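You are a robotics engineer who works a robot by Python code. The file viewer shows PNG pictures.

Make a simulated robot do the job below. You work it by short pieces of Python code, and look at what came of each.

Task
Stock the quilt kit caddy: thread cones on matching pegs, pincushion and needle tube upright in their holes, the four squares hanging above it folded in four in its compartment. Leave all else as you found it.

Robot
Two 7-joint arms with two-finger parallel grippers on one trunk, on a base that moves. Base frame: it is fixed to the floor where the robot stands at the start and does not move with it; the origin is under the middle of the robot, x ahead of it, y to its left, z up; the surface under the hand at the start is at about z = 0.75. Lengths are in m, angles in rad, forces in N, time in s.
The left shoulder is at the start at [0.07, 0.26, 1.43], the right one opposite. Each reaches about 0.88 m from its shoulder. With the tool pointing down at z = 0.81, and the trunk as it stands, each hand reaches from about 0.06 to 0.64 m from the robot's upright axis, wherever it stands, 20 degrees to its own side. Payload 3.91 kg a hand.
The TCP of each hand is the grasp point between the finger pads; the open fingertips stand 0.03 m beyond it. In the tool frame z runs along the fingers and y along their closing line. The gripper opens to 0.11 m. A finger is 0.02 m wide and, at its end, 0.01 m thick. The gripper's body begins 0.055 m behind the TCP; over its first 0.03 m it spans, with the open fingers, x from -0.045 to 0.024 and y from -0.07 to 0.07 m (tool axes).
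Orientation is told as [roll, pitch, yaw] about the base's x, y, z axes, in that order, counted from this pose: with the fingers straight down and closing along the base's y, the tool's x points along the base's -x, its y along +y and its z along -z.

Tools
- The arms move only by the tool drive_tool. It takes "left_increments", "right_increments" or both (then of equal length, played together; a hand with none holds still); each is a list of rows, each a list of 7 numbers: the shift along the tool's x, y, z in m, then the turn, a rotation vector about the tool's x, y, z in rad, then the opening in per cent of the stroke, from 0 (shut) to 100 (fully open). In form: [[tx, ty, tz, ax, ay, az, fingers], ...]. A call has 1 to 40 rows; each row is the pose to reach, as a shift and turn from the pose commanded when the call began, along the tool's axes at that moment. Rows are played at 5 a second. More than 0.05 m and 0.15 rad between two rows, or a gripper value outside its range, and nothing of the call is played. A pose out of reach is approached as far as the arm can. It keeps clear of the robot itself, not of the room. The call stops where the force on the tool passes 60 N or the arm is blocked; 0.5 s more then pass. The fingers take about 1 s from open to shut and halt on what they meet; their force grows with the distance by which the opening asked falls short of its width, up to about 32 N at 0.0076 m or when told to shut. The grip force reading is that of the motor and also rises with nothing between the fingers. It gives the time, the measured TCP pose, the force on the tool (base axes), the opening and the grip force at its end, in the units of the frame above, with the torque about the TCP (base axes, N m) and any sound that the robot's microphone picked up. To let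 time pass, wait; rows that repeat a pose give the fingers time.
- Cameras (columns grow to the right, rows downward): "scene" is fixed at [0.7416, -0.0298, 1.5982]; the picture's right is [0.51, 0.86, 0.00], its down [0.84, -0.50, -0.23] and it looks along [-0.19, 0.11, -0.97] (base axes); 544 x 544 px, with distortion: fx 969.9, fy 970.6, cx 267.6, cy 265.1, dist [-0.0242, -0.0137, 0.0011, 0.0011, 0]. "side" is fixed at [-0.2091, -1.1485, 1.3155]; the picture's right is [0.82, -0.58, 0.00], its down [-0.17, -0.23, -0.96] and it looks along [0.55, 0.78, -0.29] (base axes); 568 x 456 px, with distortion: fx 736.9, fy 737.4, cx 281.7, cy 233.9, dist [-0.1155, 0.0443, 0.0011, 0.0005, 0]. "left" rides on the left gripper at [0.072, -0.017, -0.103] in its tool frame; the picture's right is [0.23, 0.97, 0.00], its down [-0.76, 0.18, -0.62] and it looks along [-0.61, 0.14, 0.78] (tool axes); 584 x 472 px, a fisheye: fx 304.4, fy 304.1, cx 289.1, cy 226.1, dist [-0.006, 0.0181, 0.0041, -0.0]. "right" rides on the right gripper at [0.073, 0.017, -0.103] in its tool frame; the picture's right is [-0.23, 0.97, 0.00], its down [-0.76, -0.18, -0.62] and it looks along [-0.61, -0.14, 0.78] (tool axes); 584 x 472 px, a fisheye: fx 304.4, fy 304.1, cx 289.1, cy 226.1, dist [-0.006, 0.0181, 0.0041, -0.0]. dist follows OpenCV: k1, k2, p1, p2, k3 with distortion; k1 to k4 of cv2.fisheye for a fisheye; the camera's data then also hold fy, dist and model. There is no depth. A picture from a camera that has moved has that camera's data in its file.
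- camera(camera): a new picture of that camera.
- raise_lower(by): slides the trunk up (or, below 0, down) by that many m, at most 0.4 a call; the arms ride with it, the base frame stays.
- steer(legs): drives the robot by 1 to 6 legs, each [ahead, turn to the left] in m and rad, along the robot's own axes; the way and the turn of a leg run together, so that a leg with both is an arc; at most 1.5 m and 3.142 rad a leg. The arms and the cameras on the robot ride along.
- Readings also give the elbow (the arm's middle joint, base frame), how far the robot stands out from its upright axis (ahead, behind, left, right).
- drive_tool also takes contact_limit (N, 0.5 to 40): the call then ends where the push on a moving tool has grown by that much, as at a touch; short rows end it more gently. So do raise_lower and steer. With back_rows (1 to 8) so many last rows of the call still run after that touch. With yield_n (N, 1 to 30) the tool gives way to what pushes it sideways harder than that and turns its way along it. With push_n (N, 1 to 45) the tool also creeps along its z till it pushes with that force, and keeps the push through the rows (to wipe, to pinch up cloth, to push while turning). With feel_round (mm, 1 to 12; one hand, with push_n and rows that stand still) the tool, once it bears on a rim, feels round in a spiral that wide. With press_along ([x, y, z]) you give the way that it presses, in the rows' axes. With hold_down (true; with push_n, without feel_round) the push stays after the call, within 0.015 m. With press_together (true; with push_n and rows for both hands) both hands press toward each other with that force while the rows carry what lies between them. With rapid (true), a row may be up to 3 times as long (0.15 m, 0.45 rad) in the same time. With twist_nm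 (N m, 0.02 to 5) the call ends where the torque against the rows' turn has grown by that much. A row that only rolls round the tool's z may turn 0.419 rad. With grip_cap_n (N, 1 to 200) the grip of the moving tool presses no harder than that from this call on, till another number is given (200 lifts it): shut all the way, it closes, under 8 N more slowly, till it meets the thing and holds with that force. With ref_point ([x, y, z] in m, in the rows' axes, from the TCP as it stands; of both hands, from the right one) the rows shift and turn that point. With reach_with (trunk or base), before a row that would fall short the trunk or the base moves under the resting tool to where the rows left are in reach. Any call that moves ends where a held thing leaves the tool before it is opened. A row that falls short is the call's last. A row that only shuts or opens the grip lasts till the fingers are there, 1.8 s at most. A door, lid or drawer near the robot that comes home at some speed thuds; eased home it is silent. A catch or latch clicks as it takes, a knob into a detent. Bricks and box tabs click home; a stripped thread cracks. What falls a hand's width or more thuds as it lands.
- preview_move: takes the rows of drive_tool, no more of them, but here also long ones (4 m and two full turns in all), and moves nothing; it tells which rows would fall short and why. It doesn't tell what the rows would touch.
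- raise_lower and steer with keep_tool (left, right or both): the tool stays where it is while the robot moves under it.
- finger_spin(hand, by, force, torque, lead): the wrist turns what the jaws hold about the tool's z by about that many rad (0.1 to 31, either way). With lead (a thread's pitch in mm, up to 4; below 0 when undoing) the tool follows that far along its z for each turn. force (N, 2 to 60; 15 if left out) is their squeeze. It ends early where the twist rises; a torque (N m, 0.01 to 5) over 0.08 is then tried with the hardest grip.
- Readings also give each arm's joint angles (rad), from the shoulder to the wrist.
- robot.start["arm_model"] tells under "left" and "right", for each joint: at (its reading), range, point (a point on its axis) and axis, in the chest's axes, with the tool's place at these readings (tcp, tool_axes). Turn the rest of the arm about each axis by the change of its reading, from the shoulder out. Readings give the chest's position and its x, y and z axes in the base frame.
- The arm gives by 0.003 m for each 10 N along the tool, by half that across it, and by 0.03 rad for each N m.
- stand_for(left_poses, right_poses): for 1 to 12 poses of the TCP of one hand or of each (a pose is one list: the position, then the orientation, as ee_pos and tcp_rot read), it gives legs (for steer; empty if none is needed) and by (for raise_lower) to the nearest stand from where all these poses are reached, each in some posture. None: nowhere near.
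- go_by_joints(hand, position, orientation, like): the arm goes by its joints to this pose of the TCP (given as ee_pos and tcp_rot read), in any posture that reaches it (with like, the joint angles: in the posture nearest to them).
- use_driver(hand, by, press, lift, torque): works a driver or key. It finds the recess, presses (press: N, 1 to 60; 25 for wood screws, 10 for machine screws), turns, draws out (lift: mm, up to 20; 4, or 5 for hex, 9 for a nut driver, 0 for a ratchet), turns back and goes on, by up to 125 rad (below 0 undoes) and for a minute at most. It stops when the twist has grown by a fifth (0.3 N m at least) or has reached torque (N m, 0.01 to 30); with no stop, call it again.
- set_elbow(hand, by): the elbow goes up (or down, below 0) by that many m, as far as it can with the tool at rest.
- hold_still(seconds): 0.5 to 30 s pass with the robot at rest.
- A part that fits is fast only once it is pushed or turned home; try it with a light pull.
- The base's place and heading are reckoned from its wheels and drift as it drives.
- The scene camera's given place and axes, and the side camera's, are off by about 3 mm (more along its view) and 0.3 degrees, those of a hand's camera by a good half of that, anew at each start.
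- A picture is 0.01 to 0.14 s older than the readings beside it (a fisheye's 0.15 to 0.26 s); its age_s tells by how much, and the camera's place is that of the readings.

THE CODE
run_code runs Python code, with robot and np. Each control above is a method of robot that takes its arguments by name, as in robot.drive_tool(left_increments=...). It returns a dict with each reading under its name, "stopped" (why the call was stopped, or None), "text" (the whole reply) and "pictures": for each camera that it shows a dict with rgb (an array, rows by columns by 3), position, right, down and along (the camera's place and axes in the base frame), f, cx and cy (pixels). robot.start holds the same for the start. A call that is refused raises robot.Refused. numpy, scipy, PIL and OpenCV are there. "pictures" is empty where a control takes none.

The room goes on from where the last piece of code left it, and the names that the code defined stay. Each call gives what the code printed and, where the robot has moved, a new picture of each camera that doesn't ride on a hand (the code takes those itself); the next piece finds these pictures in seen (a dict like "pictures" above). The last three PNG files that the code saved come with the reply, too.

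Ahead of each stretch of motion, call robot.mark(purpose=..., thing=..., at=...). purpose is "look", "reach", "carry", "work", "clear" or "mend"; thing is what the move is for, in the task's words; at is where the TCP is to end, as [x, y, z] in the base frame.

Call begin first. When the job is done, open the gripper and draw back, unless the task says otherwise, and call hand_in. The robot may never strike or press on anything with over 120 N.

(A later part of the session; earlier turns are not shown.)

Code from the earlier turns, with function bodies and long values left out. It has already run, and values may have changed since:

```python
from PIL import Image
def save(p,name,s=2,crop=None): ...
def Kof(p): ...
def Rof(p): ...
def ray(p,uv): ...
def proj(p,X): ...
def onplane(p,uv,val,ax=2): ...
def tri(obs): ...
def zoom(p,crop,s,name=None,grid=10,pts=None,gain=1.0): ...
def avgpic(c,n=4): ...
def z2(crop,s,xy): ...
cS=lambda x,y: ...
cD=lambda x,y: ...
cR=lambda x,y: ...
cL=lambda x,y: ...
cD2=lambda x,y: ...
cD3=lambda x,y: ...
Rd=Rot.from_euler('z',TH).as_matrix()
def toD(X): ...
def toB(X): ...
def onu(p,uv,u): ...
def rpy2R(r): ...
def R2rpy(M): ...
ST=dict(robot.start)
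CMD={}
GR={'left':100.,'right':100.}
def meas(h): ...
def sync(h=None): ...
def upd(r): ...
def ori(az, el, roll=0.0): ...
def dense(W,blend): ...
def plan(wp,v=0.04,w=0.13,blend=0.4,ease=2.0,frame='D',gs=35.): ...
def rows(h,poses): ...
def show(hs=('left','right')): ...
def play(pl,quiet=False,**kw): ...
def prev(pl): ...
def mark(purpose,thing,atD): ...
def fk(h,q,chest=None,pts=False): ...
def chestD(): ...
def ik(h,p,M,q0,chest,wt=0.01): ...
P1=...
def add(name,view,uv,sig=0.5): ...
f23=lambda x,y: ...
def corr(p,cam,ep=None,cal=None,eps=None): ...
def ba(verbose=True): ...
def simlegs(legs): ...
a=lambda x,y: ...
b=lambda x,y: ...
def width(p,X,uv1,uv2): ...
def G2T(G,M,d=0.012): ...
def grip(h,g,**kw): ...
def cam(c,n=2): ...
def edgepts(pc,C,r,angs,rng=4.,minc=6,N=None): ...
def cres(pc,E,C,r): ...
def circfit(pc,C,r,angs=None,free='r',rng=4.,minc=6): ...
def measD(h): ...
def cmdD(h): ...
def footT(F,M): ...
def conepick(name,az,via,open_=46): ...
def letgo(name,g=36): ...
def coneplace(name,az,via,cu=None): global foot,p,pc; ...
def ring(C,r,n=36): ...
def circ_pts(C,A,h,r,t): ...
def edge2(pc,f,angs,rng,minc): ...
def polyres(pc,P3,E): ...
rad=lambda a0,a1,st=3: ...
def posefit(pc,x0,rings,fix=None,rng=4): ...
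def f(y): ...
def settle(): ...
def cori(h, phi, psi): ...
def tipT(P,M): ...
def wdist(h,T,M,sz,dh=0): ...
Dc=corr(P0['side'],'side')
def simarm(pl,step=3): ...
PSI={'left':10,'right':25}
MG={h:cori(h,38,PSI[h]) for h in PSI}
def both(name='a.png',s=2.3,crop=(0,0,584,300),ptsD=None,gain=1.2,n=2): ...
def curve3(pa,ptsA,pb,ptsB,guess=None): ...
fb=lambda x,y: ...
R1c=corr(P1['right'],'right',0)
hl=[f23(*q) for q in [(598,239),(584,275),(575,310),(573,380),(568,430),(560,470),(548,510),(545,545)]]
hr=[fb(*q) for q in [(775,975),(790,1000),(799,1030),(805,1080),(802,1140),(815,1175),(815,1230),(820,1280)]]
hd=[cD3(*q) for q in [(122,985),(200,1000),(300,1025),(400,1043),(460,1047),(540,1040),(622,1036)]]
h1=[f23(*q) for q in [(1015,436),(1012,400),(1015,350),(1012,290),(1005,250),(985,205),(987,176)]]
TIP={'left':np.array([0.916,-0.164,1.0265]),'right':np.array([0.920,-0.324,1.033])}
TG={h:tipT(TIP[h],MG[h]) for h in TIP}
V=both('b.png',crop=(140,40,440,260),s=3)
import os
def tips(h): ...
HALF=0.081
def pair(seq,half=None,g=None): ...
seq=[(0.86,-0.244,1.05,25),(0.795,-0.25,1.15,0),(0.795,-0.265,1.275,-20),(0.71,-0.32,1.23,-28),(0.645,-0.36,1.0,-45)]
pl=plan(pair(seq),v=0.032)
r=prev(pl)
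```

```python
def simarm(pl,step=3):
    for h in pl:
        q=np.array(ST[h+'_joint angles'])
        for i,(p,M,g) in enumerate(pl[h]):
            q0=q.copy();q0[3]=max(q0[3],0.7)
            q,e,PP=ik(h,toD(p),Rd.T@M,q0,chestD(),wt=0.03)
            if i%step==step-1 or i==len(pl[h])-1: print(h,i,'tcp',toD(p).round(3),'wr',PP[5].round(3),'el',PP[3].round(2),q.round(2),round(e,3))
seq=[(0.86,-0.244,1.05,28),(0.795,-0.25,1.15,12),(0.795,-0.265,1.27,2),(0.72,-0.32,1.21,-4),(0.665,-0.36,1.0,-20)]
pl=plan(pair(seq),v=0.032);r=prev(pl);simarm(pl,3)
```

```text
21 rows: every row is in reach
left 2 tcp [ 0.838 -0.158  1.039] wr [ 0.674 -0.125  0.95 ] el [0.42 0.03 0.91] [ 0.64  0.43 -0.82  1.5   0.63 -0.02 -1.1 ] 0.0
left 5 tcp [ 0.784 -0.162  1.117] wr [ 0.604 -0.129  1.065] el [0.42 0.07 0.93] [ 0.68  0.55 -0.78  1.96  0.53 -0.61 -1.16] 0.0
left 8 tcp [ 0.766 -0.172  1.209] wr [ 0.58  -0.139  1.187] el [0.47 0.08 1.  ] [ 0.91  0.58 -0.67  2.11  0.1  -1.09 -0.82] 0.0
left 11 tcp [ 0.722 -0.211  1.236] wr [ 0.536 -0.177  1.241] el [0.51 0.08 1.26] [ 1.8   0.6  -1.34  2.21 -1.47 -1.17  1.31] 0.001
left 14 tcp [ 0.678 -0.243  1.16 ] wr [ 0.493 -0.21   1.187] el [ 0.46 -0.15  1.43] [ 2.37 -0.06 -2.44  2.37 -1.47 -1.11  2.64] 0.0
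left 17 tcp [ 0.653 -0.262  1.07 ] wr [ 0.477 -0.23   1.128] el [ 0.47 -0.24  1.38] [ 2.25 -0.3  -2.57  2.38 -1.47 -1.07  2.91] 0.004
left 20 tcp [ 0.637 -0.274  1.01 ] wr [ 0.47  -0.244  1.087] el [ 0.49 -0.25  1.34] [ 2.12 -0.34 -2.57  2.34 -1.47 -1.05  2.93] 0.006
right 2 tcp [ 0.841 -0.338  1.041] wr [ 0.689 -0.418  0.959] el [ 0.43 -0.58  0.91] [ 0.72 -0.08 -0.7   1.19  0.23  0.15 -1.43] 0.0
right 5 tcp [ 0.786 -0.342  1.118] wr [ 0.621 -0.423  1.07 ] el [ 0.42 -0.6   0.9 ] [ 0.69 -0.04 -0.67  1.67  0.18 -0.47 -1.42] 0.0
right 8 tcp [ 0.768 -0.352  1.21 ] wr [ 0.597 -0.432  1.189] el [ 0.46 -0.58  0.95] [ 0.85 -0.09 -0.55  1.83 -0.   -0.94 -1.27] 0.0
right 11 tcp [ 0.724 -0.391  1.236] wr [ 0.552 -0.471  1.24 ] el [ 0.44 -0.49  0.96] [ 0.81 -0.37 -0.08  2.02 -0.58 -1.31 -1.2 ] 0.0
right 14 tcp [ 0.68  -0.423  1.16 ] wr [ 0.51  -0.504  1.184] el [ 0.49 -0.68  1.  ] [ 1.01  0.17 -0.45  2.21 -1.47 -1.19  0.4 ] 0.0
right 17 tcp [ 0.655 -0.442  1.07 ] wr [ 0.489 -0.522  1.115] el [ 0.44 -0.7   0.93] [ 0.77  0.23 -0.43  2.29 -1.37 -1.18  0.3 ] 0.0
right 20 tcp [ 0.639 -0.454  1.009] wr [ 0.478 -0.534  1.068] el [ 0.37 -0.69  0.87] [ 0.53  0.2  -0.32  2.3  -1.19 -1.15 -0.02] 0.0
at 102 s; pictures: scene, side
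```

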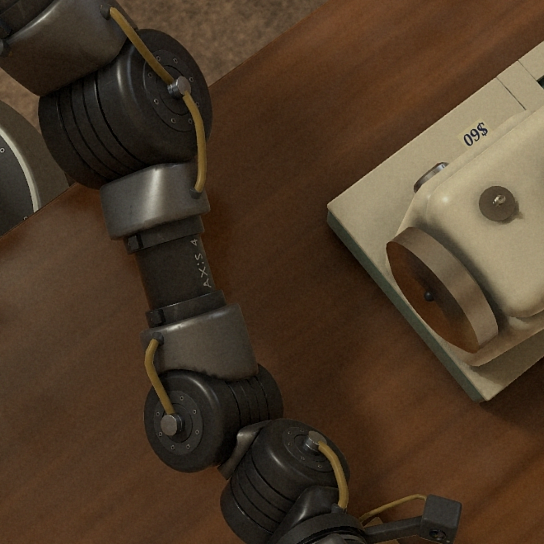

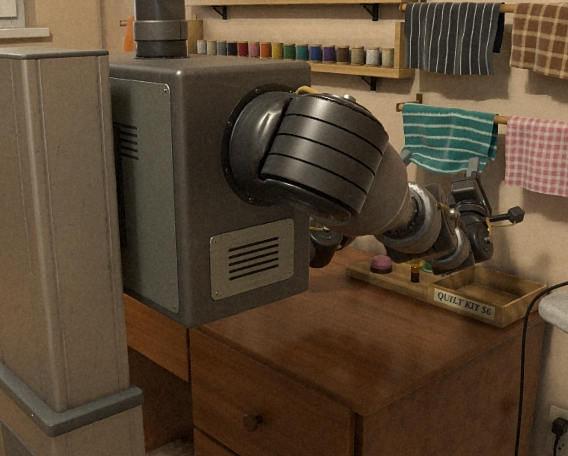

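```python
def simseq(stages):
    sv=(dict(CMD),dict(GR));qs={h:np.array(ST[h+'_joint angles']) for h in CMD};c,C=chestD();c=c.copy()
    for st in stages:
        if isinstance(st,float):
            c[2]+=st
            for h in CMD: CMD[h]=(CMD[h][0]+[0,0,st],CMD[h][1])
            continue
        pl=plan(st,v=0.035)
        for h in pl:
            for i,(p,M,g) in enumerate(pl[h]):
                q0=qs[h].copy();q0[3]=max(q0[3],0.7);qs[h],e,PP=ik(h,toD(p),Rd.T@M,q0,(c,C),wt=0.03)
                if i%4==3 or i==len(pl[h])-1: print(h,i,'tcp',toD(p).round(3),'wr',PP[5].round(3),'el',PP[3].round(2),qs[h].round(2),round(e,3))
            CMD[h]=pl[h][-1][:2]
    CMD.update(sv[0]);GR.update(sv[1])
simseq([pair([(0.86,-0.244,1.04,25),(0.80,-0.244,1.075,0)]),0.2,pair([(0.70,-0.31,1.22,-20),(0.60,-0.36,1.0,-35)]),pair([(0.60,-0.36,0.95,-35),(0.71,-0.36,0.85,-45),(0.62,-0.36,0.765,-50)])])
```

```text
left 3 tcp [ 0.819 -0.158  1.039] wr [ 0.643 -0.125  0.977] el [0.41 0.05 0.91] [ 0.62  0.5  -0.81  1.69  0.57 -0.28 -1.11] 0.0
left 7 tcp [ 0.77  -0.158  1.075] wr [ 0.583 -0.125  1.075] el [0.41 0.09 0.94] [ 0.67  0.62 -0.76  2.05  0.32 -0.91 -0.94] 0.0
right 3 tcp [ 0.821 -0.338  1.04 ] wr [ 0.659 -0.418  0.983] el [ 0.42 -0.59  0.9 ] [ 0.66 -0.05 -0.69  1.39  0.2  -0.13 -1.41] 0.0
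right 7 tcp [ 0.773 -0.338  1.075] wr [ 0.601 -0.418  1.075] el [ 0.41 -0.59  0.89] [ 0.65 -0.06 -0.64  1.75  0.12 -0.77 -1.33] 0.0
left 3 tcp [ 0.695 -0.208  1.238] wr [ 0.516 -0.173  1.287] el [0.43 0.07 1.15] [ 0.77  0.56 -1.09  2.27  0.86 -1.33 -1.29] 0.001
left 7 tcp [ 0.629 -0.246  1.134] wr [ 0.462 -0.214  1.218] el [0.49 0.09 1.25] [ 1.16  0.65 -1.63  2.31 -0.26 -1.52  0.33] 0.0
left 11 tcp [ 0.579 -0.272  1.024] wr [ 0.425 -0.239  1.13 ] el [0.52 0.03 1.24] [ 1.21  0.45 -1.97  2.19 -0.51 -1.56  0.89] 0.0
left 12 tcp [ 0.576 -0.274  1.017] wr [ 0.423 -0.241  1.124] el [0.52 0.02 1.24] [ 1.21  0.44 -1.99  2.18 -0.52 -1.56  0.92] 0.0
right 3 tcp [ 0.697 -0.388  1.237] wr [ 0.531 -0.468  1.282] el [ 0.37 -0.6   1.06] [ 0.49 -0.03 -0.45  2.07 -0.28 -1.16 -1.04] 0.0
right 7 tcp [ 0.631 -0.426  1.133] wr [ 0.477 -0.507  1.21 ] el [ 0.28 -0.62  1.02] [ 0.23  0.01 -0.28  2.19 -0.71 -1.16 -0.72] 0.0
right 11 tcp [ 0.581 -0.452  1.023] wr [ 0.439 -0.532  1.12 ] el [ 0.18 -0.64  1.  ] [-0.03  0.07 -0.25  2.14 -0.55 -1.   -0.92] 0.0
right 12 tcp [ 0.578 -0.454  1.016] wr [ 0.437 -0.534  1.114] el [ 0.18 -0.64  1.  ] [-0.04  0.07 -0.25  2.13 -0.54 -0.98 -0.93] 0.0
left 3 tcp [ 0.615 -0.274  0.934] wr [ 0.469 -0.241  1.05 ] el [ 0.56 -0.09  1.3 ] [ 1.44  0.11 -2.55  1.88 -0.32 -1.29  1.34] 0.0
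left 7 tcp [ 0.648 -0.274  0.832] wr [ 0.521 -0.241  0.97 ] el [ 0.54 -0.09  1.24] [ 1.26  0.11 -2.57  1.49 -0.11 -0.92  1.14] 0.0
left 10 tcp [ 0.601 -0.274  0.788] wr [ 0.481 -0.241  0.931] el [ 0.52 -0.09  1.2 ] [ 1.14  0.11 -2.57  1.46 -0.04 -0.95  1.07] 0.0
right 3 tcp [ 0.617 -0.454  0.932] wr [ 0.482 -0.534  1.039] el [ 0.19 -0.63  1.  ] [ 0.    0.04 -0.24  1.81 -0.43 -0.8  -1.08] 0.0
right 7 tcp [ 0.65  -0.454  0.831] wr [ 0.533 -0.534  0.957] el [ 0.24 -0.62  1.01] [ 0.13  0.02 -0.24  1.38 -0.42 -0.65 -1.12] 0.0
right 10 tcp [ 0.603 -0.454  0.786] wr [ 0.492 -0.534  0.918] el [ 0.21 -0.62  1.  ] [ 0.05  0.02 -0.26  1.35 -0.39 -0.59 -1.15] 0.0
at 102 s; pictures: none, as the robot has not moved
```

```python
simseq([pair([(0.86,-0.244,1.035,28),(0.81,-0.244,1.05,10)]),0.24,pair([(0.75,-0.28,1.2,-5),(0.63,-0.34,1.0,-28)]),pair([(0.63,-0.34,0.95,-30),(0.735,-0.34,0.85,-42),(0.645,-0.34,0.765,-48)])])
```

```text
left 3 tcp [ 0.817 -0.158  1.029] wr [ 0.644 -0.125  0.958] el [0.4  0.05 0.91] [ 0.6   0.48 -0.82  1.64  0.61 -0.18 -1.12] 0.0
left 6 tcp [ 0.781 -0.158  1.045] wr [ 0.597 -0.125  1.012] el [0.39 0.08 0.91] [ 0.58  0.57 -0.8   1.92  0.54 -0.57 -1.12] 0.0
right 3 tcp [ 0.819 -0.338  1.03 ] wr [ 0.66  -0.418  0.965] el [ 0.41 -0.59  0.89] [ 0.65 -0.05 -0.7   1.35  0.22 -0.03 -1.43] 0.0
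right 6 tcp [ 0.783 -0.338  1.045] wr [ 0.614 -0.418  1.015] el [ 0.4  -0.59  0.88] [ 0.6  -0.04 -0.69  1.63  0.19 -0.44 -1.41] 0.0
left 3 tcp [ 0.725 -0.191  1.207] wr [ 0.538 -0.158  1.219] el [0.36 0.06 1.12] [ 0.44  0.51 -0.86  2.05  0.64 -0.77 -1.26] 0.0
left 7 tcp [ 0.655 -0.227  1.097] wr [ 0.477 -0.194  1.154] el [0.3  0.02 1.08] [ 0.25  0.41 -0.94  2.06  0.79 -0.83 -1.41] 0.0
left 11 tcp [ 0.604 -0.254  1.014] wr [ 0.439 -0.221  1.102] el [0.25 0.   1.06] [ 0.13  0.34 -1.    1.99  0.84 -0.83 -1.41] 0.0
right 3 tcp [ 0.727 -0.371  1.207] wr [ 0.555 -0.451  1.218] el [ 0.34 -0.63  1.08] [ 0.42  0.06 -0.68  1.83  0.15 -0.65 -1.33] 0.0
right 7 tcp [ 0.658 -0.407  1.096] wr [ 0.494 -0.487  1.149] el [ 0.26 -0.67  1.06] [ 0.2   0.18 -0.67  1.93  0.09 -0.72 -1.2 ] 0.0
right 11 tcp [ 0.606 -0.434  1.013] wr [ 0.454 -0.514  1.094] el [ 0.21 -0.7   1.05] [ 0.07  0.27 -0.66  1.92  0.02 -0.7  -1.08] 0.0
left 3 tcp [ 0.643 -0.254  0.931] wr [ 0.488 -0.221  1.037] el [ 0.28 -0.    1.06] [ 0.19  0.33 -0.93  1.68  0.5  -0.76 -1.06] 0.0
left 7 tcp [ 0.672 -0.254  0.831] wr [ 0.539 -0.221  0.963] el [ 0.31 -0.04  1.06] [ 0.27  0.22 -0.82  1.27  0.17 -0.64 -0.85] 0.0
left 10 tcp [ 0.625 -0.254  0.787] wr [ 0.5   -0.221  0.926] el [ 0.28 -0.05  1.06] [ 0.2   0.21 -0.85  1.23  0.2  -0.59 -0.84] 0.0
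right 3 tcp [ 0.645 -0.434  0.93 ] wr [ 0.502 -0.514  1.027] el [ 0.24 -0.68  1.05] [ 0.16  0.22 -0.64  1.59 -0.09 -0.55 -0.98] 0.0
right 7 tcp [ 0.674 -0.434  0.829] wr [ 0.551 -0.514  0.951] el [ 0.3  -0.65  1.07] [ 0.3   0.11 -0.62  1.11 -0.21 -0.38 -0.91] 0.0
right 10 tcp [ 0.627 -0.434  0.785] wr [ 0.512 -0.514  0.913] el [ 0.27 -0.65  1.06] [ 0.23  0.11 -0.64  1.07 -0.19 -0.33 -0.93] 0.0
at 102 s; pictures: none, as the robot has not moved
```

```python
def trunk(by,**kw):
    old={h:meas(h)[0] for h in CMD};r=upd(robot.raise_lower(by=by,**kw))
    if r['stopped'] or kw: sync()
    else:
        for h in CMD:
            CMD[h]=(CMD[h][0]+[0,0,by],CMD[h][1])
            if np.linalg.norm(meas(h)[0]-CMD[h][0])>0.003: sync(h)
    return r
pl=plan(pair([(0.86,-0.244,1.035,28),(0.81,-0.244,1.05,10)]),v=0.03);r=prev(pl);assert 'every row' in r['text']
mark('carry','teal square',(0.78,-0.158,1.285));play(pl)
V=both('a.png',s=1.6)
r=trunk(0.24);show()
V=both('b.png',s=1.6)
Image.fromarray(np.hstack([np.array(Image.open('a.png')),np.array(Image.open('b.png'))])).save('c.png');os.remove('a.png');os.remove('b.png')
```

```text
7 rows: every row is in reach
>> left joints allow a turn about the tool's z of: [2.094, -4.538] | right joints allow a turn about the tool's z of: [1.92, -2.967] | stops so far: 1
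left tcpD [ 0.7801 -0.1573  1.0441] az/el [-10.2   9.8] err [-0.8  0.4 -0.8] F [-0.17  0.23  0.  ] w 0.0019 gf 31.6 elb [0.394 0.08  0.918] q [ 0.59  0.58 -0.83  1.93  0.55 -0.58 -1.12]
right tcpD [ 0.7828 -0.3375  1.0441] az/el [25.2  9. ] err [-0.4  0.1 -1.2] F [-0.11 -0.09  0.1 ] w 0.0015 gf 32.7 elb [ 0.435 -0.645  0.914] q [ 0.75  0.11 -0.99  1.62  0.4  -0.49 -1.19]
t 103.6 chest [ 0.1048 -0.3557  1.1791] stopped None
left tcpD [ 0.7812 -0.1572  1.2836] az/el [-10.2   9.8] err [ 0.2  0.7 -1.3] F [0.05 0.4  0.  ] w 0.0019 gf 31.8 elb [0.394 0.08  1.159] q [ 0.59  0.58 -0.83  1.92  0.55 -0.57 -1.11]
right tcpD [ 0.7838 -0.3375  1.2837] az/el [25.2  9. ] err [ 0.5  0.2 -1.6] F [-0.31 -0.06 -0.1 ] w 0.0015 gf 31.6 elb [ 0.433 -0.644  1.154] q [ 0.75  0.11 -0.99  1.61  0.4  -0.48 -1.2 ]
t 107.9 chest [ 0.1051 -0.3558  1.4204] stopped None
at 108 s; pictures: scene, side, c.png
```

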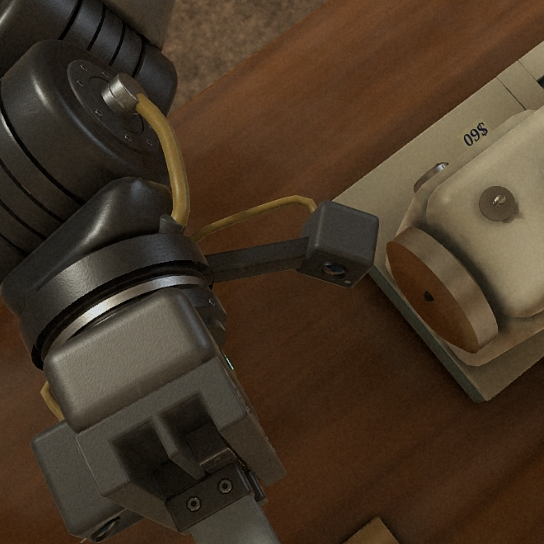

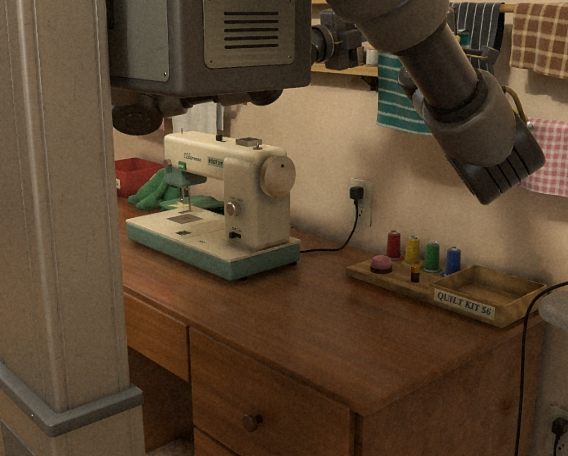

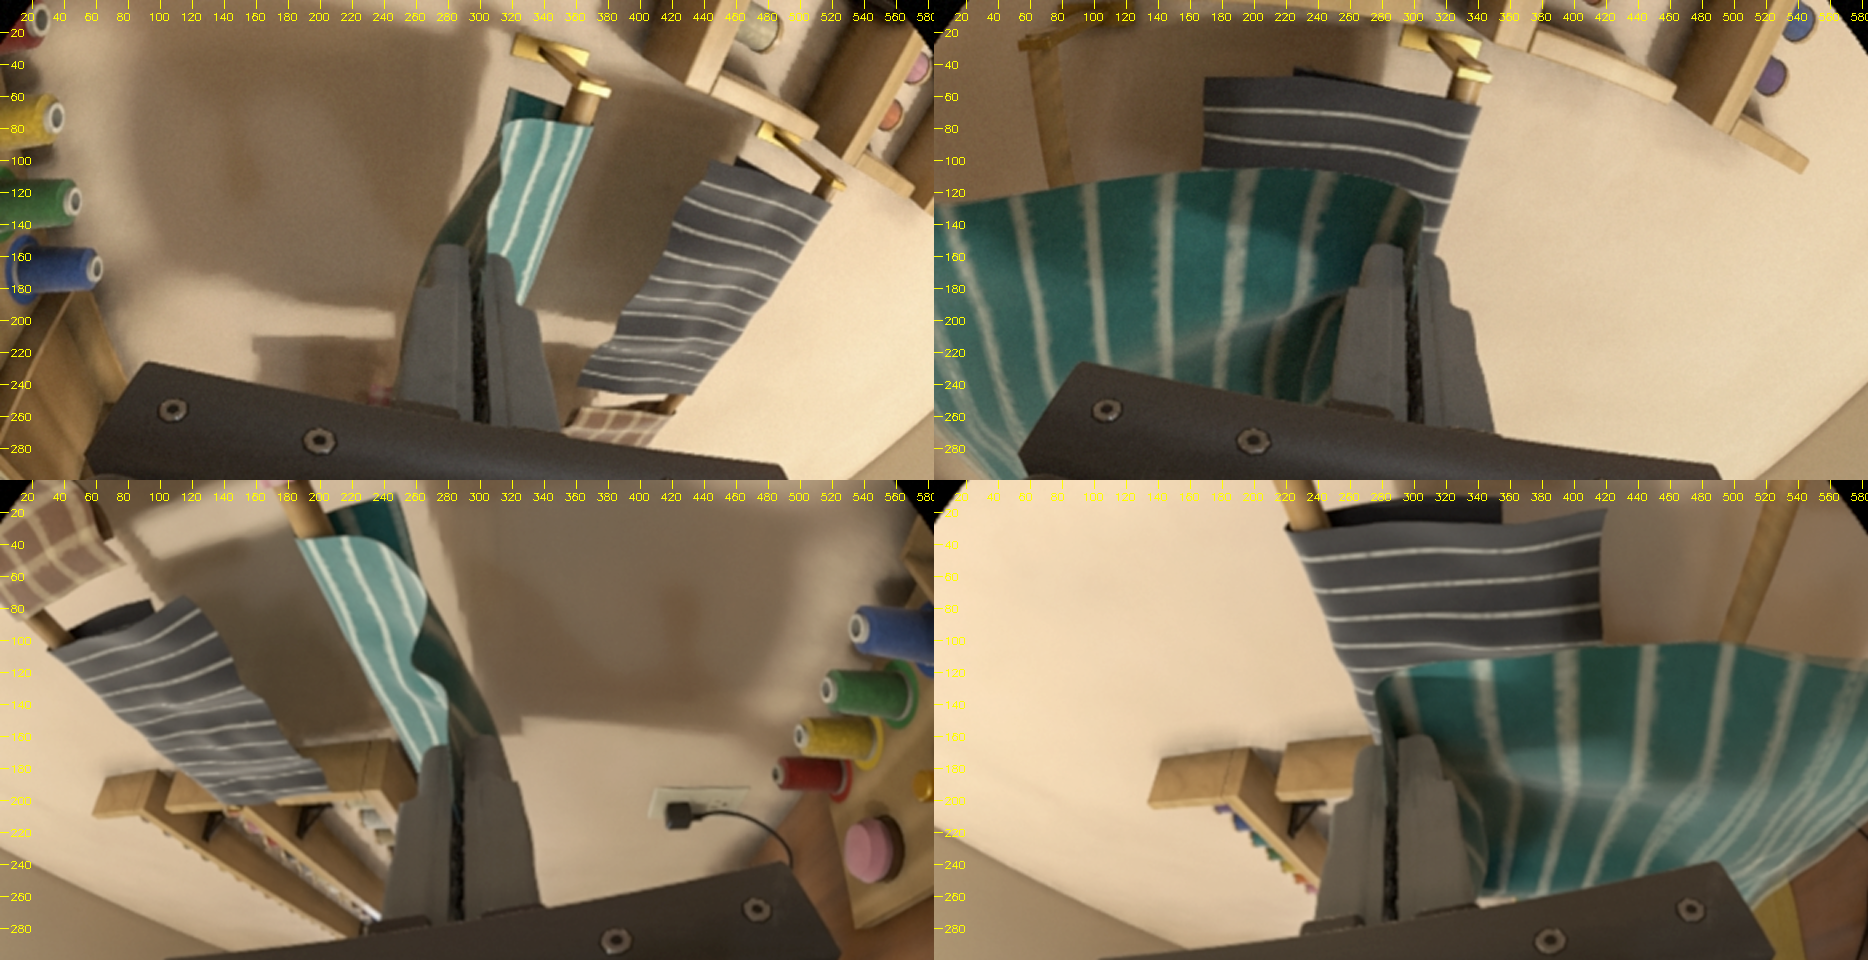

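```python
HALF=0.083
pl=plan(pair([(0.75,-0.28,1.2,-5),(0.62,-0.34,1.0,-28)]),v=0.035,ease=3);r=prev(pl);assert 'every row' in r['text']
mark('carry','teal square',(0.6,-0.254,1.014));play(pl);settle()
V=both('a.png',crop=(0,0,584,360),s=2)
ps,psc=cam('side',3);zoom(ps,(260,120,500,380),5,'b.png',gain=1.4)
```

```text
13 rows: every row is in reach
>> left joints allow a turn about the tool's z of: [1.745, -4.538] | right joints allow a turn about the tool's z of: [4.363, -2.443] | stops so far: 1
left tcpD [ 0.5934 -0.2517  1.0131] az/el [-11.3 -27.5] err [-0.5  0.  -0.8] F [-0.09  0.11 -0.1 ] w 0.0019 gf 31.9 elb [0.248 0.004 1.06 ] q [ 0.12  0.35 -1.01  2.01  0.87 -0.82 -1.45]
right tcpD [ 0.5963 -0.4358  1.0117] az/el [ 27.6 -25.2] err [ 0.3 -0.1 -1.1] F [0.03 0.2  0.3 ] w 0.0015 gf 32.3 elb [ 0.257 -0.761  1.081] q [ 0.24  0.44 -1.02  1.94  0.29 -0.71 -0.92]
t 113.1 chest [ 0.1046 -0.356   1.4199] stopped None
at 114 s; pictures: scene, side, a.png, b.png
```

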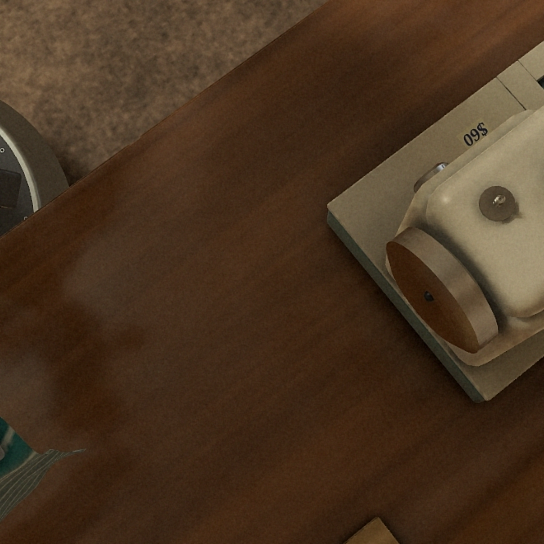

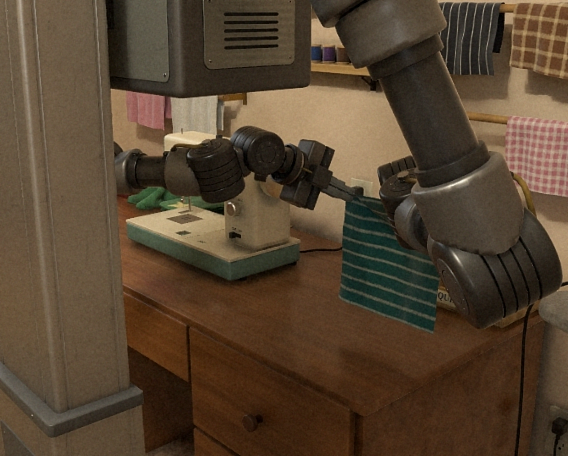

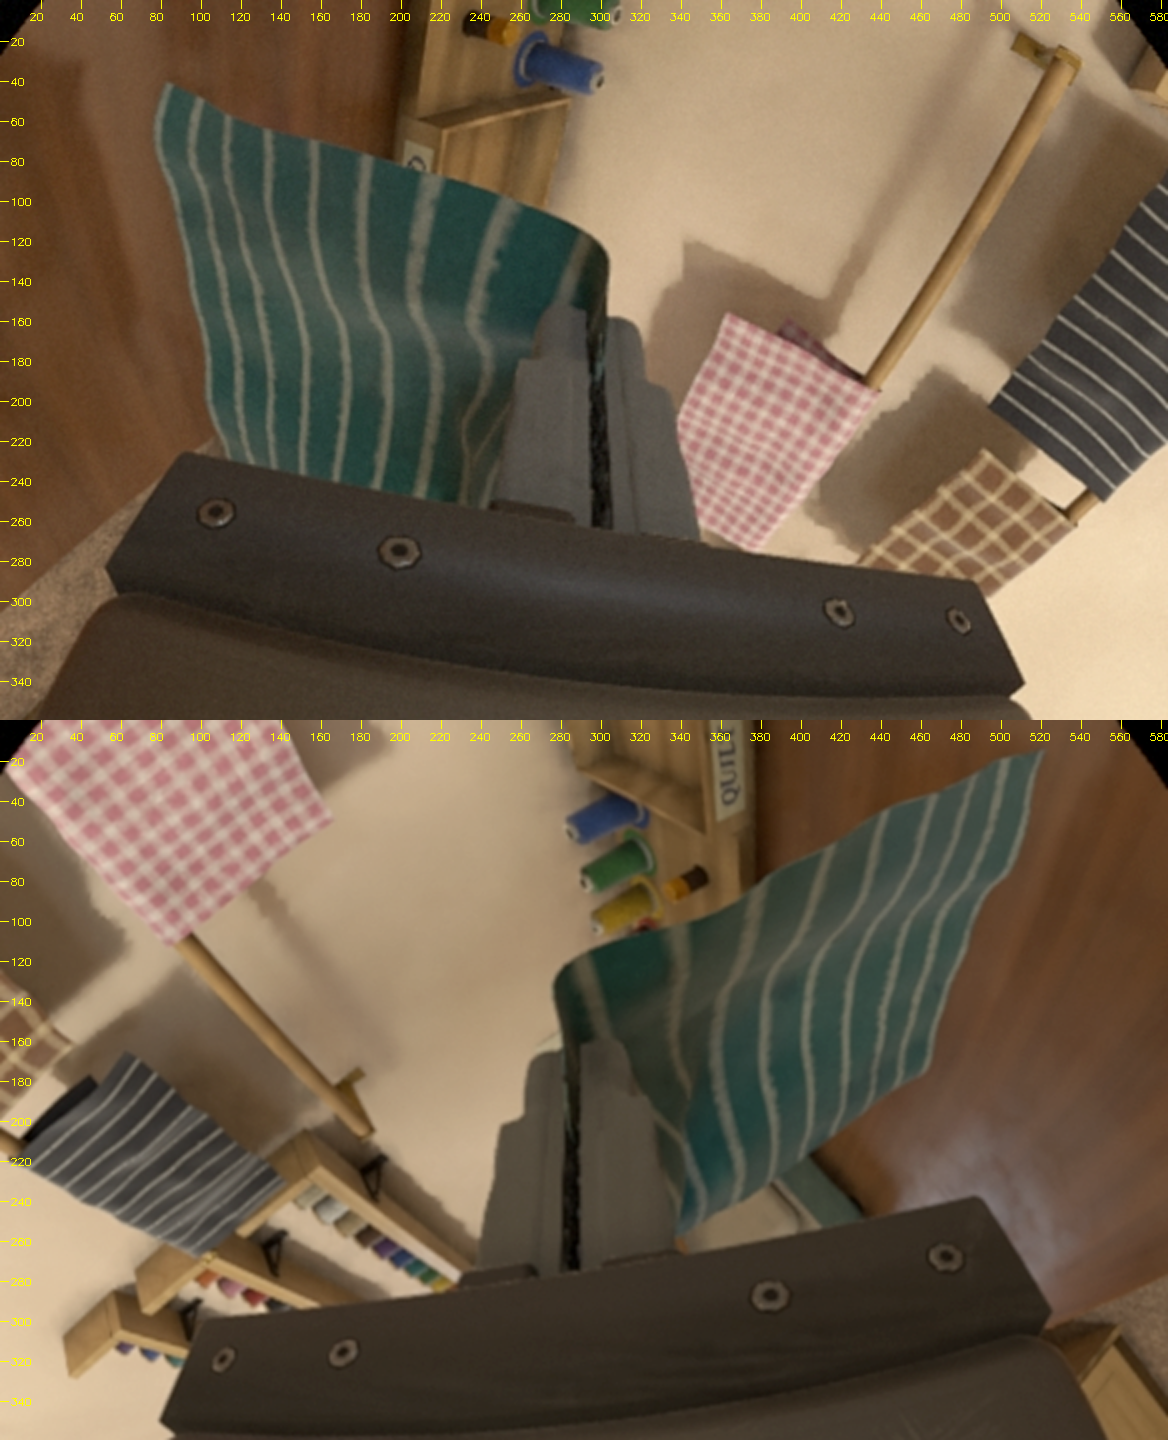

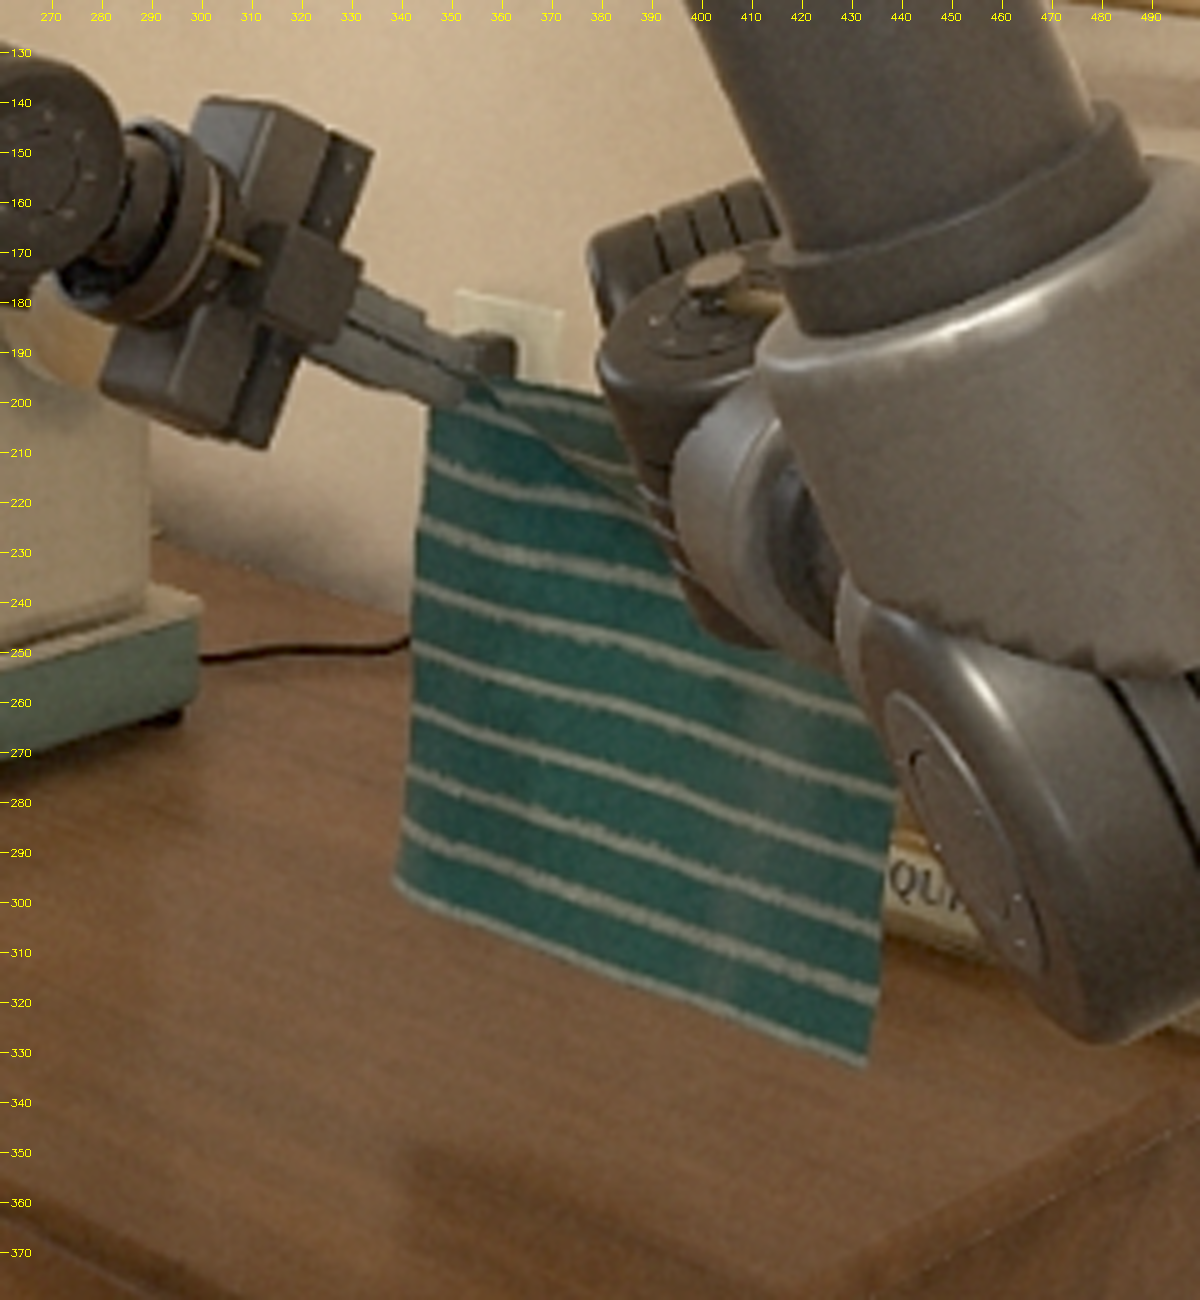

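```python
f2=lambda x,y:z2((0,0),2,(x,y));fs=lambda x,y:z2((260,120),5,(x,y))
A,e=tri([(V['left'],f2(168,82)),(V['right'],f2(925,1072-720)),(psc,fs(395,880))]);print(toD(A),e)
B,e=tri([(V['right'],f2(1044,750-720)),(psc,fs(866,1066))]);print(toD(B),e,np.linalg.norm(A-B))
print(tips('left'),tips('right'))
# stripes on the left edge
for uv in [(428,462),(420,520),(414,585),(412,650),(411,710),(408,768),(403,825),(395,880)]: print(onu(psc,fs(*uv),toD(A)[0]))
def intool(pc,h,uv,y=0.):
    p,M=meas(h);d=M.T@ray(pc,uv);o=M.T@(pc['position']-p);return o+d*(y-o[1])/d[1]
Image.fromarray(np.hstack([zoom(V['left'],(260,100,340,220),8,gain=1.6,pts=proj(V['left'],[meas('left')[0]+meas('left')[1]@np.array([0.01,0,z]) for z in(0,0.01,0.02,0.03)])),zoom(V['right'],(250,100,330,220),8,gain=1.6,pts=proj(V['right'],[meas('right')[0]+meas('right')[1]@np.array([0.01,0,z]) for z in(0,0.01,0.02,0.03)]))])).save('a.png')
```

```text
[ 0.6212 -0.2337  0.7927] [array([-6.1,  3. ]), array([-6.6,  0.8]), array([0.3, 2.2])]
[ 0.6126 -0.4552  0.795 ] [array([-0.1, -0.8]), array([-0.3, -0.1])] 0.22169670084095772
[ 0.62  -0.257  1.   ] [ 0.62  -0.423  1.   ]
[ 0.6212 -0.244   0.9638]
[ 0.6212 -0.2408  0.9411]
[ 0.6212 -0.2386  0.9156]
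[ 0.6212 -0.2384  0.8903]
[ 0.6212 -0.2386  0.8668]
[ 0.6212 -0.2379  0.8435]
[ 0.6212 -0.2361  0.8202]
[ 0.6212 -0.2327  0.7969]
at 114 s; pictures: a.png
```

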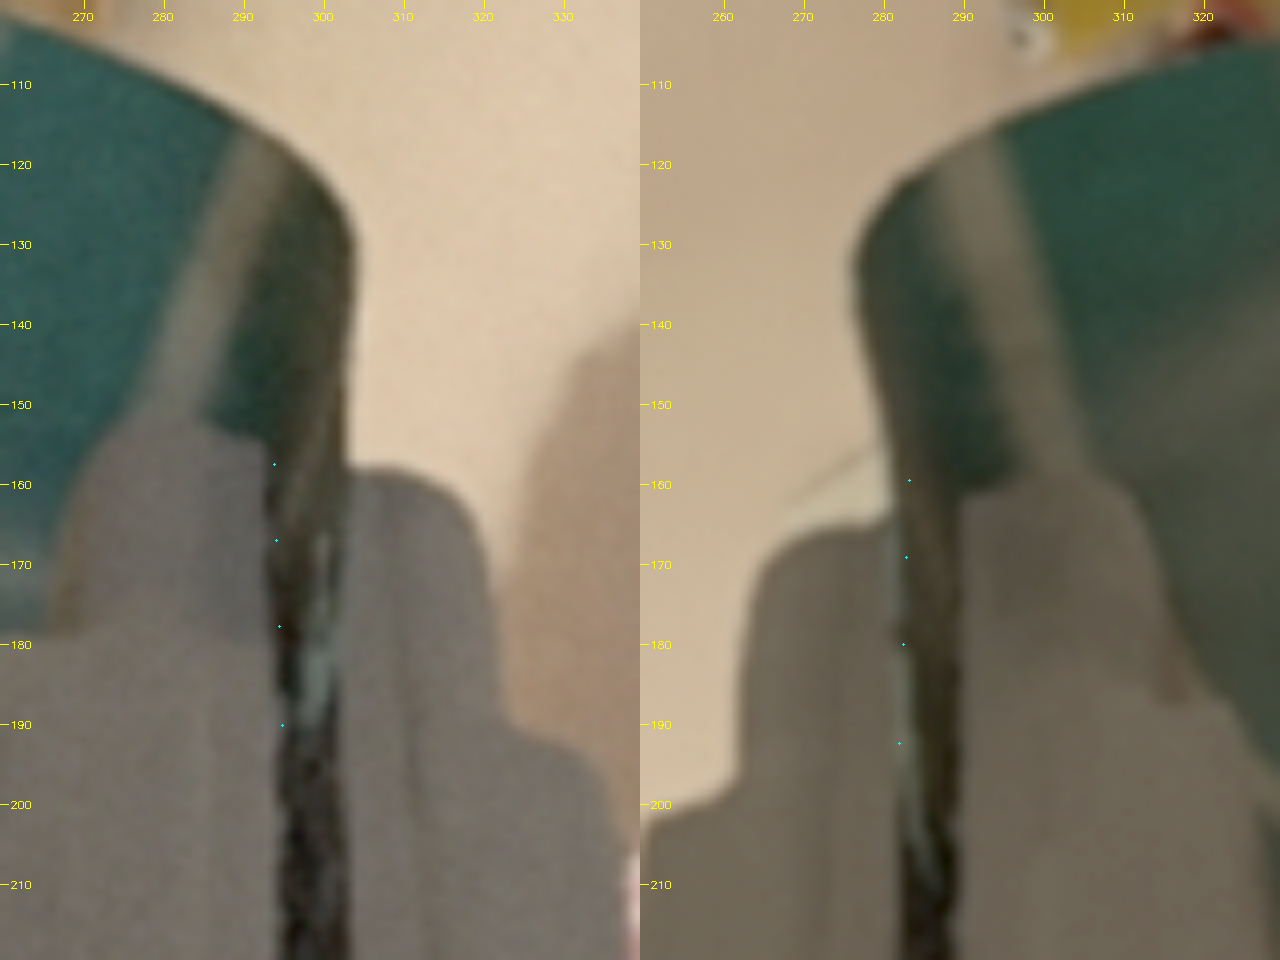

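```python
pl=plan(pair([(0.618,-0.34,0.968,-30),(0.735,-0.34,0.855,-42)]),v=0.022,ease=2);r=prev(pl);assert 'every row' in r['text']
mark('work','teal square',(0.713,-0.254,0.875));play(pl)
V=both('a.png',crop=(0,0,584,360),s=2)
ps,psc=cam('side',3);zoom(ps,(280,200,520,380),5,'b.png',gain=1.4)
```

```text
11 rows: every row is in reach
>> left joints allow a turn about the tool's z of: [4.014, -1.745] | right joints allow a turn about the tool's z of: [2.269, -3.665] | stops so far: 1
left tcpD [ 0.7126 -0.251   0.8743] az/el [-12.9 -41.4] err [-0.6  0.7 -0.5] F [-0.38  0.15  0.1 ] w 0.0019 gf 31.4 elb [ 0.334 -0.036  1.077] q [ 0.35  0.24 -0.82  1.31  0.14 -0.69 -0.82]
right tcpD [ 0.715  -0.4359  0.8726] az/el [ 32.3 -37.6] err [ 0.2 -0.2 -0.6] F [-0.26  0.34  0.1 ] w 0.0015 gf 32.6 elb [ 0.355 -0.689  1.101] q [ 0.5   0.23 -0.96  1.13 -0.14 -0.37 -0.58]
t 116.5 chest [ 0.1045 -0.356   1.4207] stopped None
at 116 s; pictures: scene, side, a.png, b.png
```

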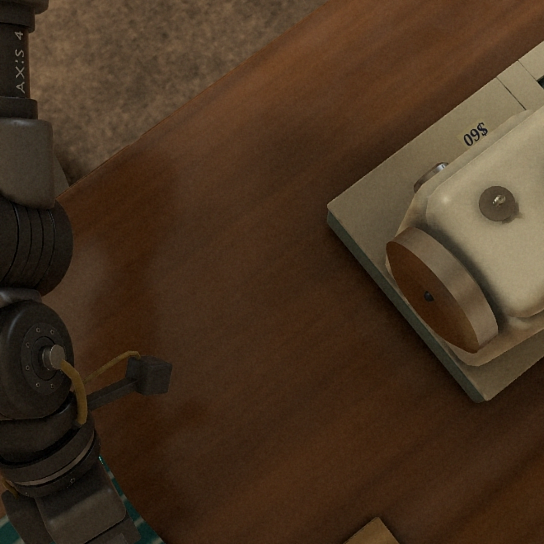

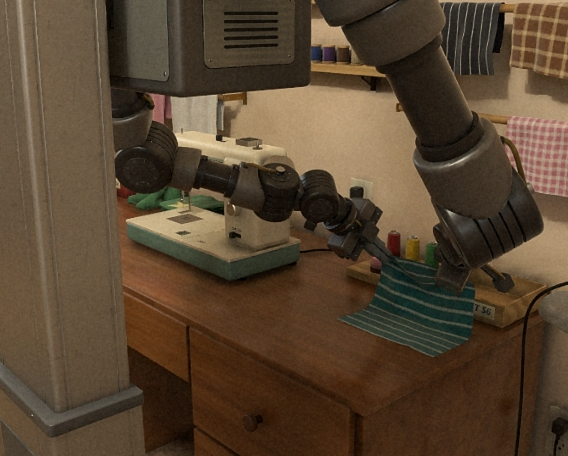

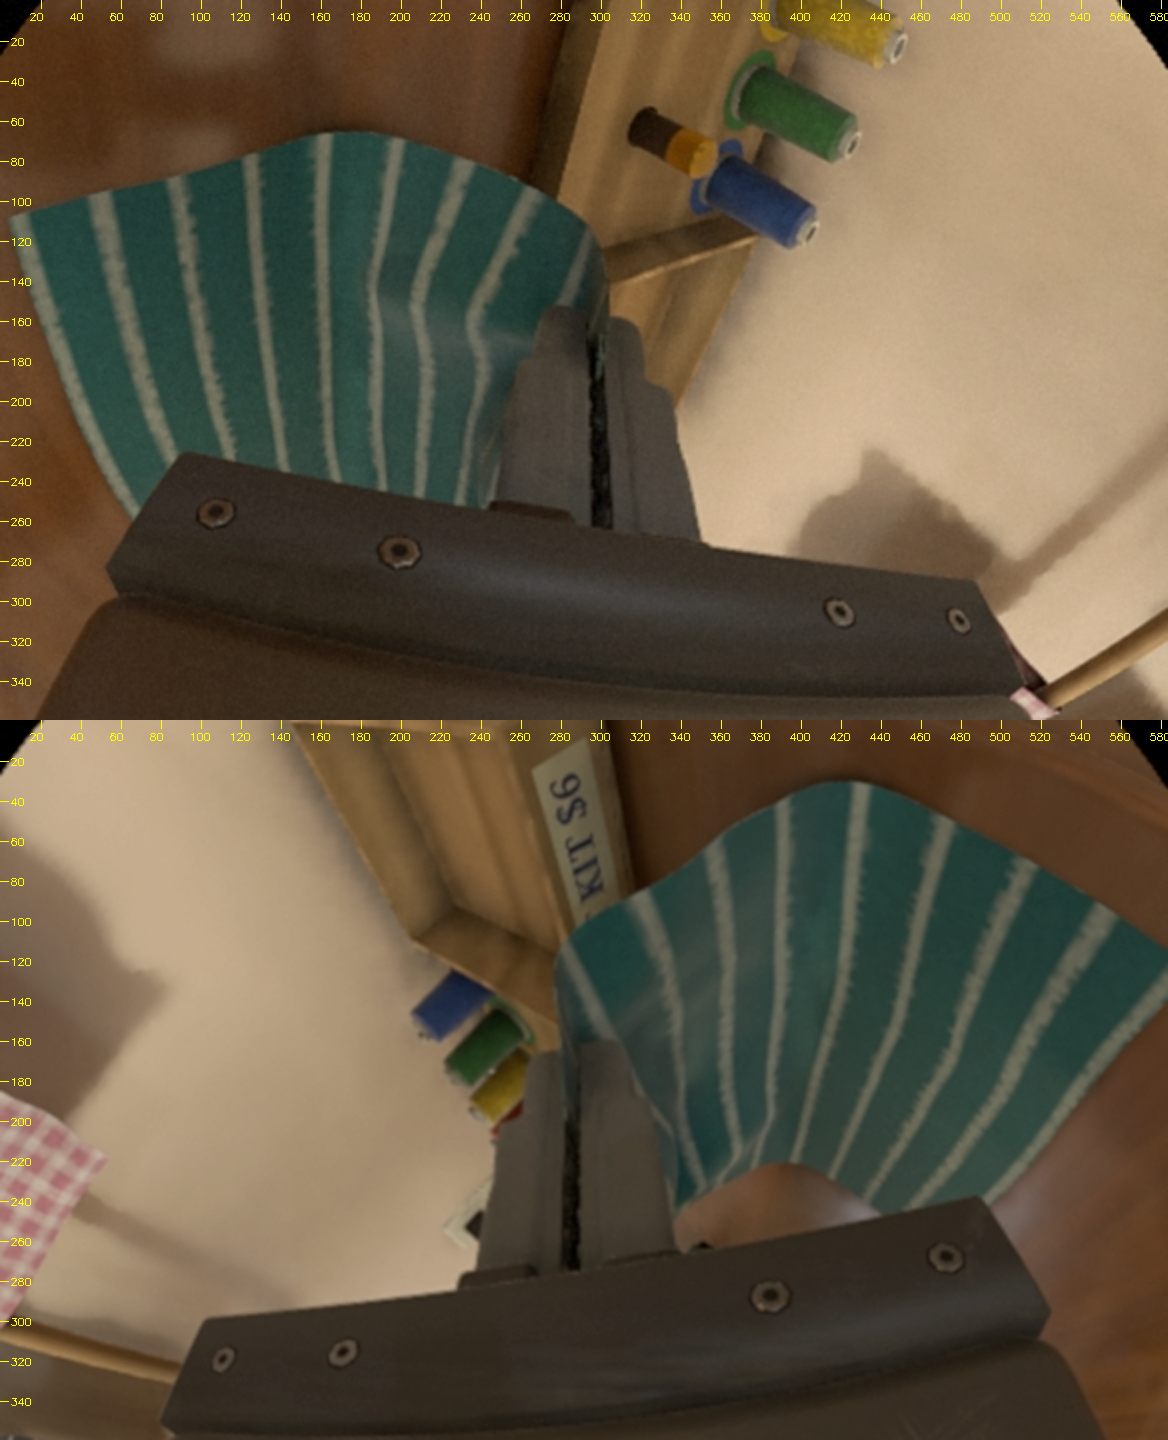

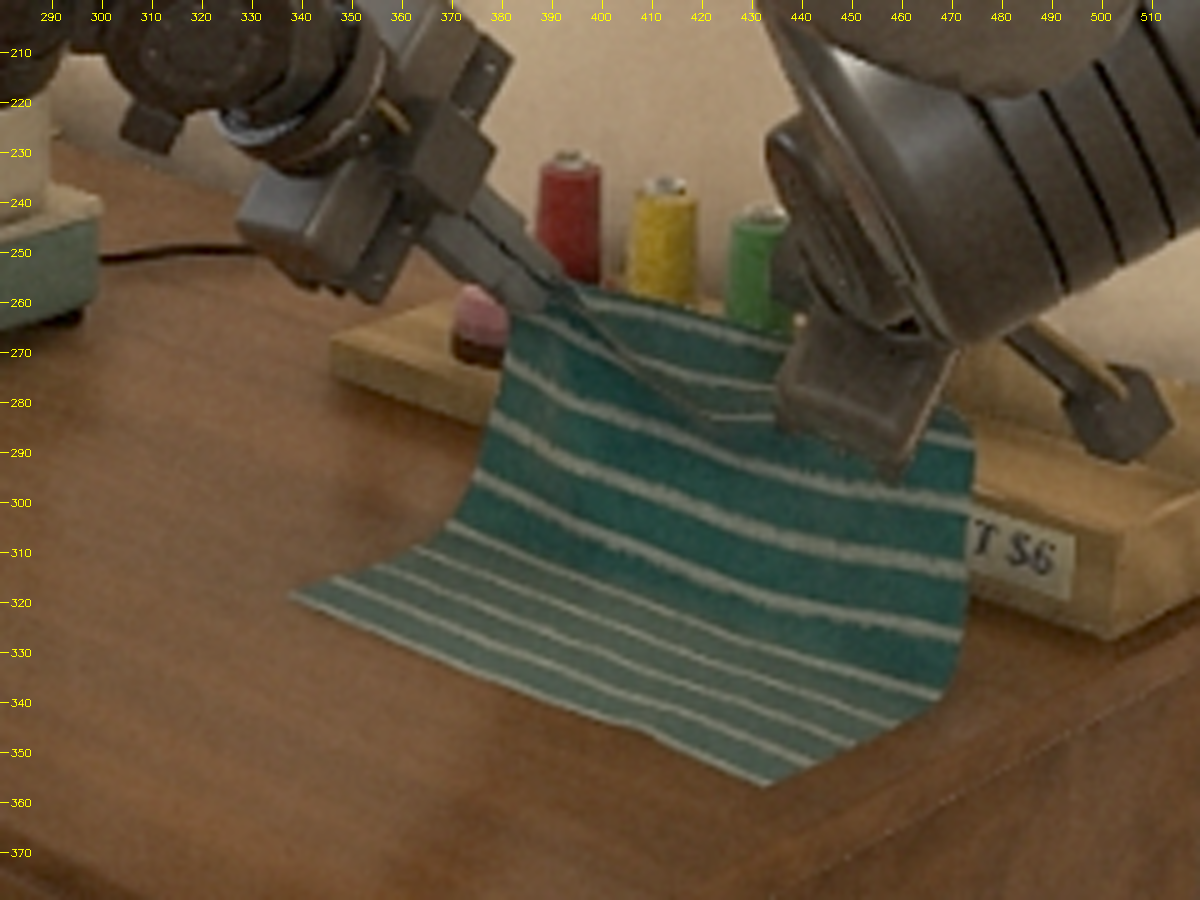

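```python
fs=lambda x,y:z2((280,200),5,(x,y))
eL=toD(onplane(psc,fs(288,596),0.752));eR=toD(onplane(psc,fs(767,786),0.752))
print(eL,eR,toD(onplane(V['left'],[f2(8,217),f2(140,518)],0.752)),toD(onplane(V['right'],[f2(1165,985-720),f2(995,1200-720)],0.752)))
```

```text
[ 0.6149 -0.2363  0.752 ] [ 0.6115 -0.4604  0.752 ] [[ 0.622  -0.2288  0.752 ]
 [ 0.6221 -0.359   0.752 ]] [[ 0.6187 -0.448   0.752 ]
 [ 0.6158 -0.3145  0.752 ]]
at 116 s; pictures: none, as the robot has not moved
```

```python
HALF=0.085
pl=plan(pair([(0.685,-0.342,0.825,-45),(0.640,-0.343,0.785,-48),(0.633,-0.343,0.767,-48)]),v=0.02,ease=2);r=prev(pl);assert 'every row' in r['text']
mark('work','teal square',(0.613,-0.253,0.789));play(pl)
V=both('a.png',crop=(0,0,584,300),s=2.3)
ps,psc=cam('side',3);zoom(ps,(280,240,520,380),5,'b.png',gain=1.4)
```

```text
9 rows: every row is in reach
>> left joints allow a turn about the tool's z of: [3.84, -1.92] | right joints allow a turn about the tool's z of: [2.443, -3.665] | stops so far: 1
left tcpD [ 0.6123 -0.2525  0.7882] az/el [-14.7 -47.1] err [-1.   0.2 -0.8] F [-0.12 -1.6   0.1 ] w 0.0019 gf 32.5 elb [ 0.275 -0.036  1.057] q [ 0.18  0.24 -0.9   1.27  0.24 -0.61 -0.82]
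right tcpD [ 0.6153 -0.4409  0.7868] az/el [ 34.9 -42.4] err [ 0.5 -0.1 -0.4] F [-0.04  1.92  0.2 ] w 0.0015 gf 31.8 elb [ 0.294 -0.694  1.072] q [ 0.32  0.25 -1.01  1.13 -0.05 -0.32 -0.61]
t 118.7 chest [ 0.1046 -0.3559  1.4207] stopped None
at 119 s; pictures: scene, side, a.png, b.png
```

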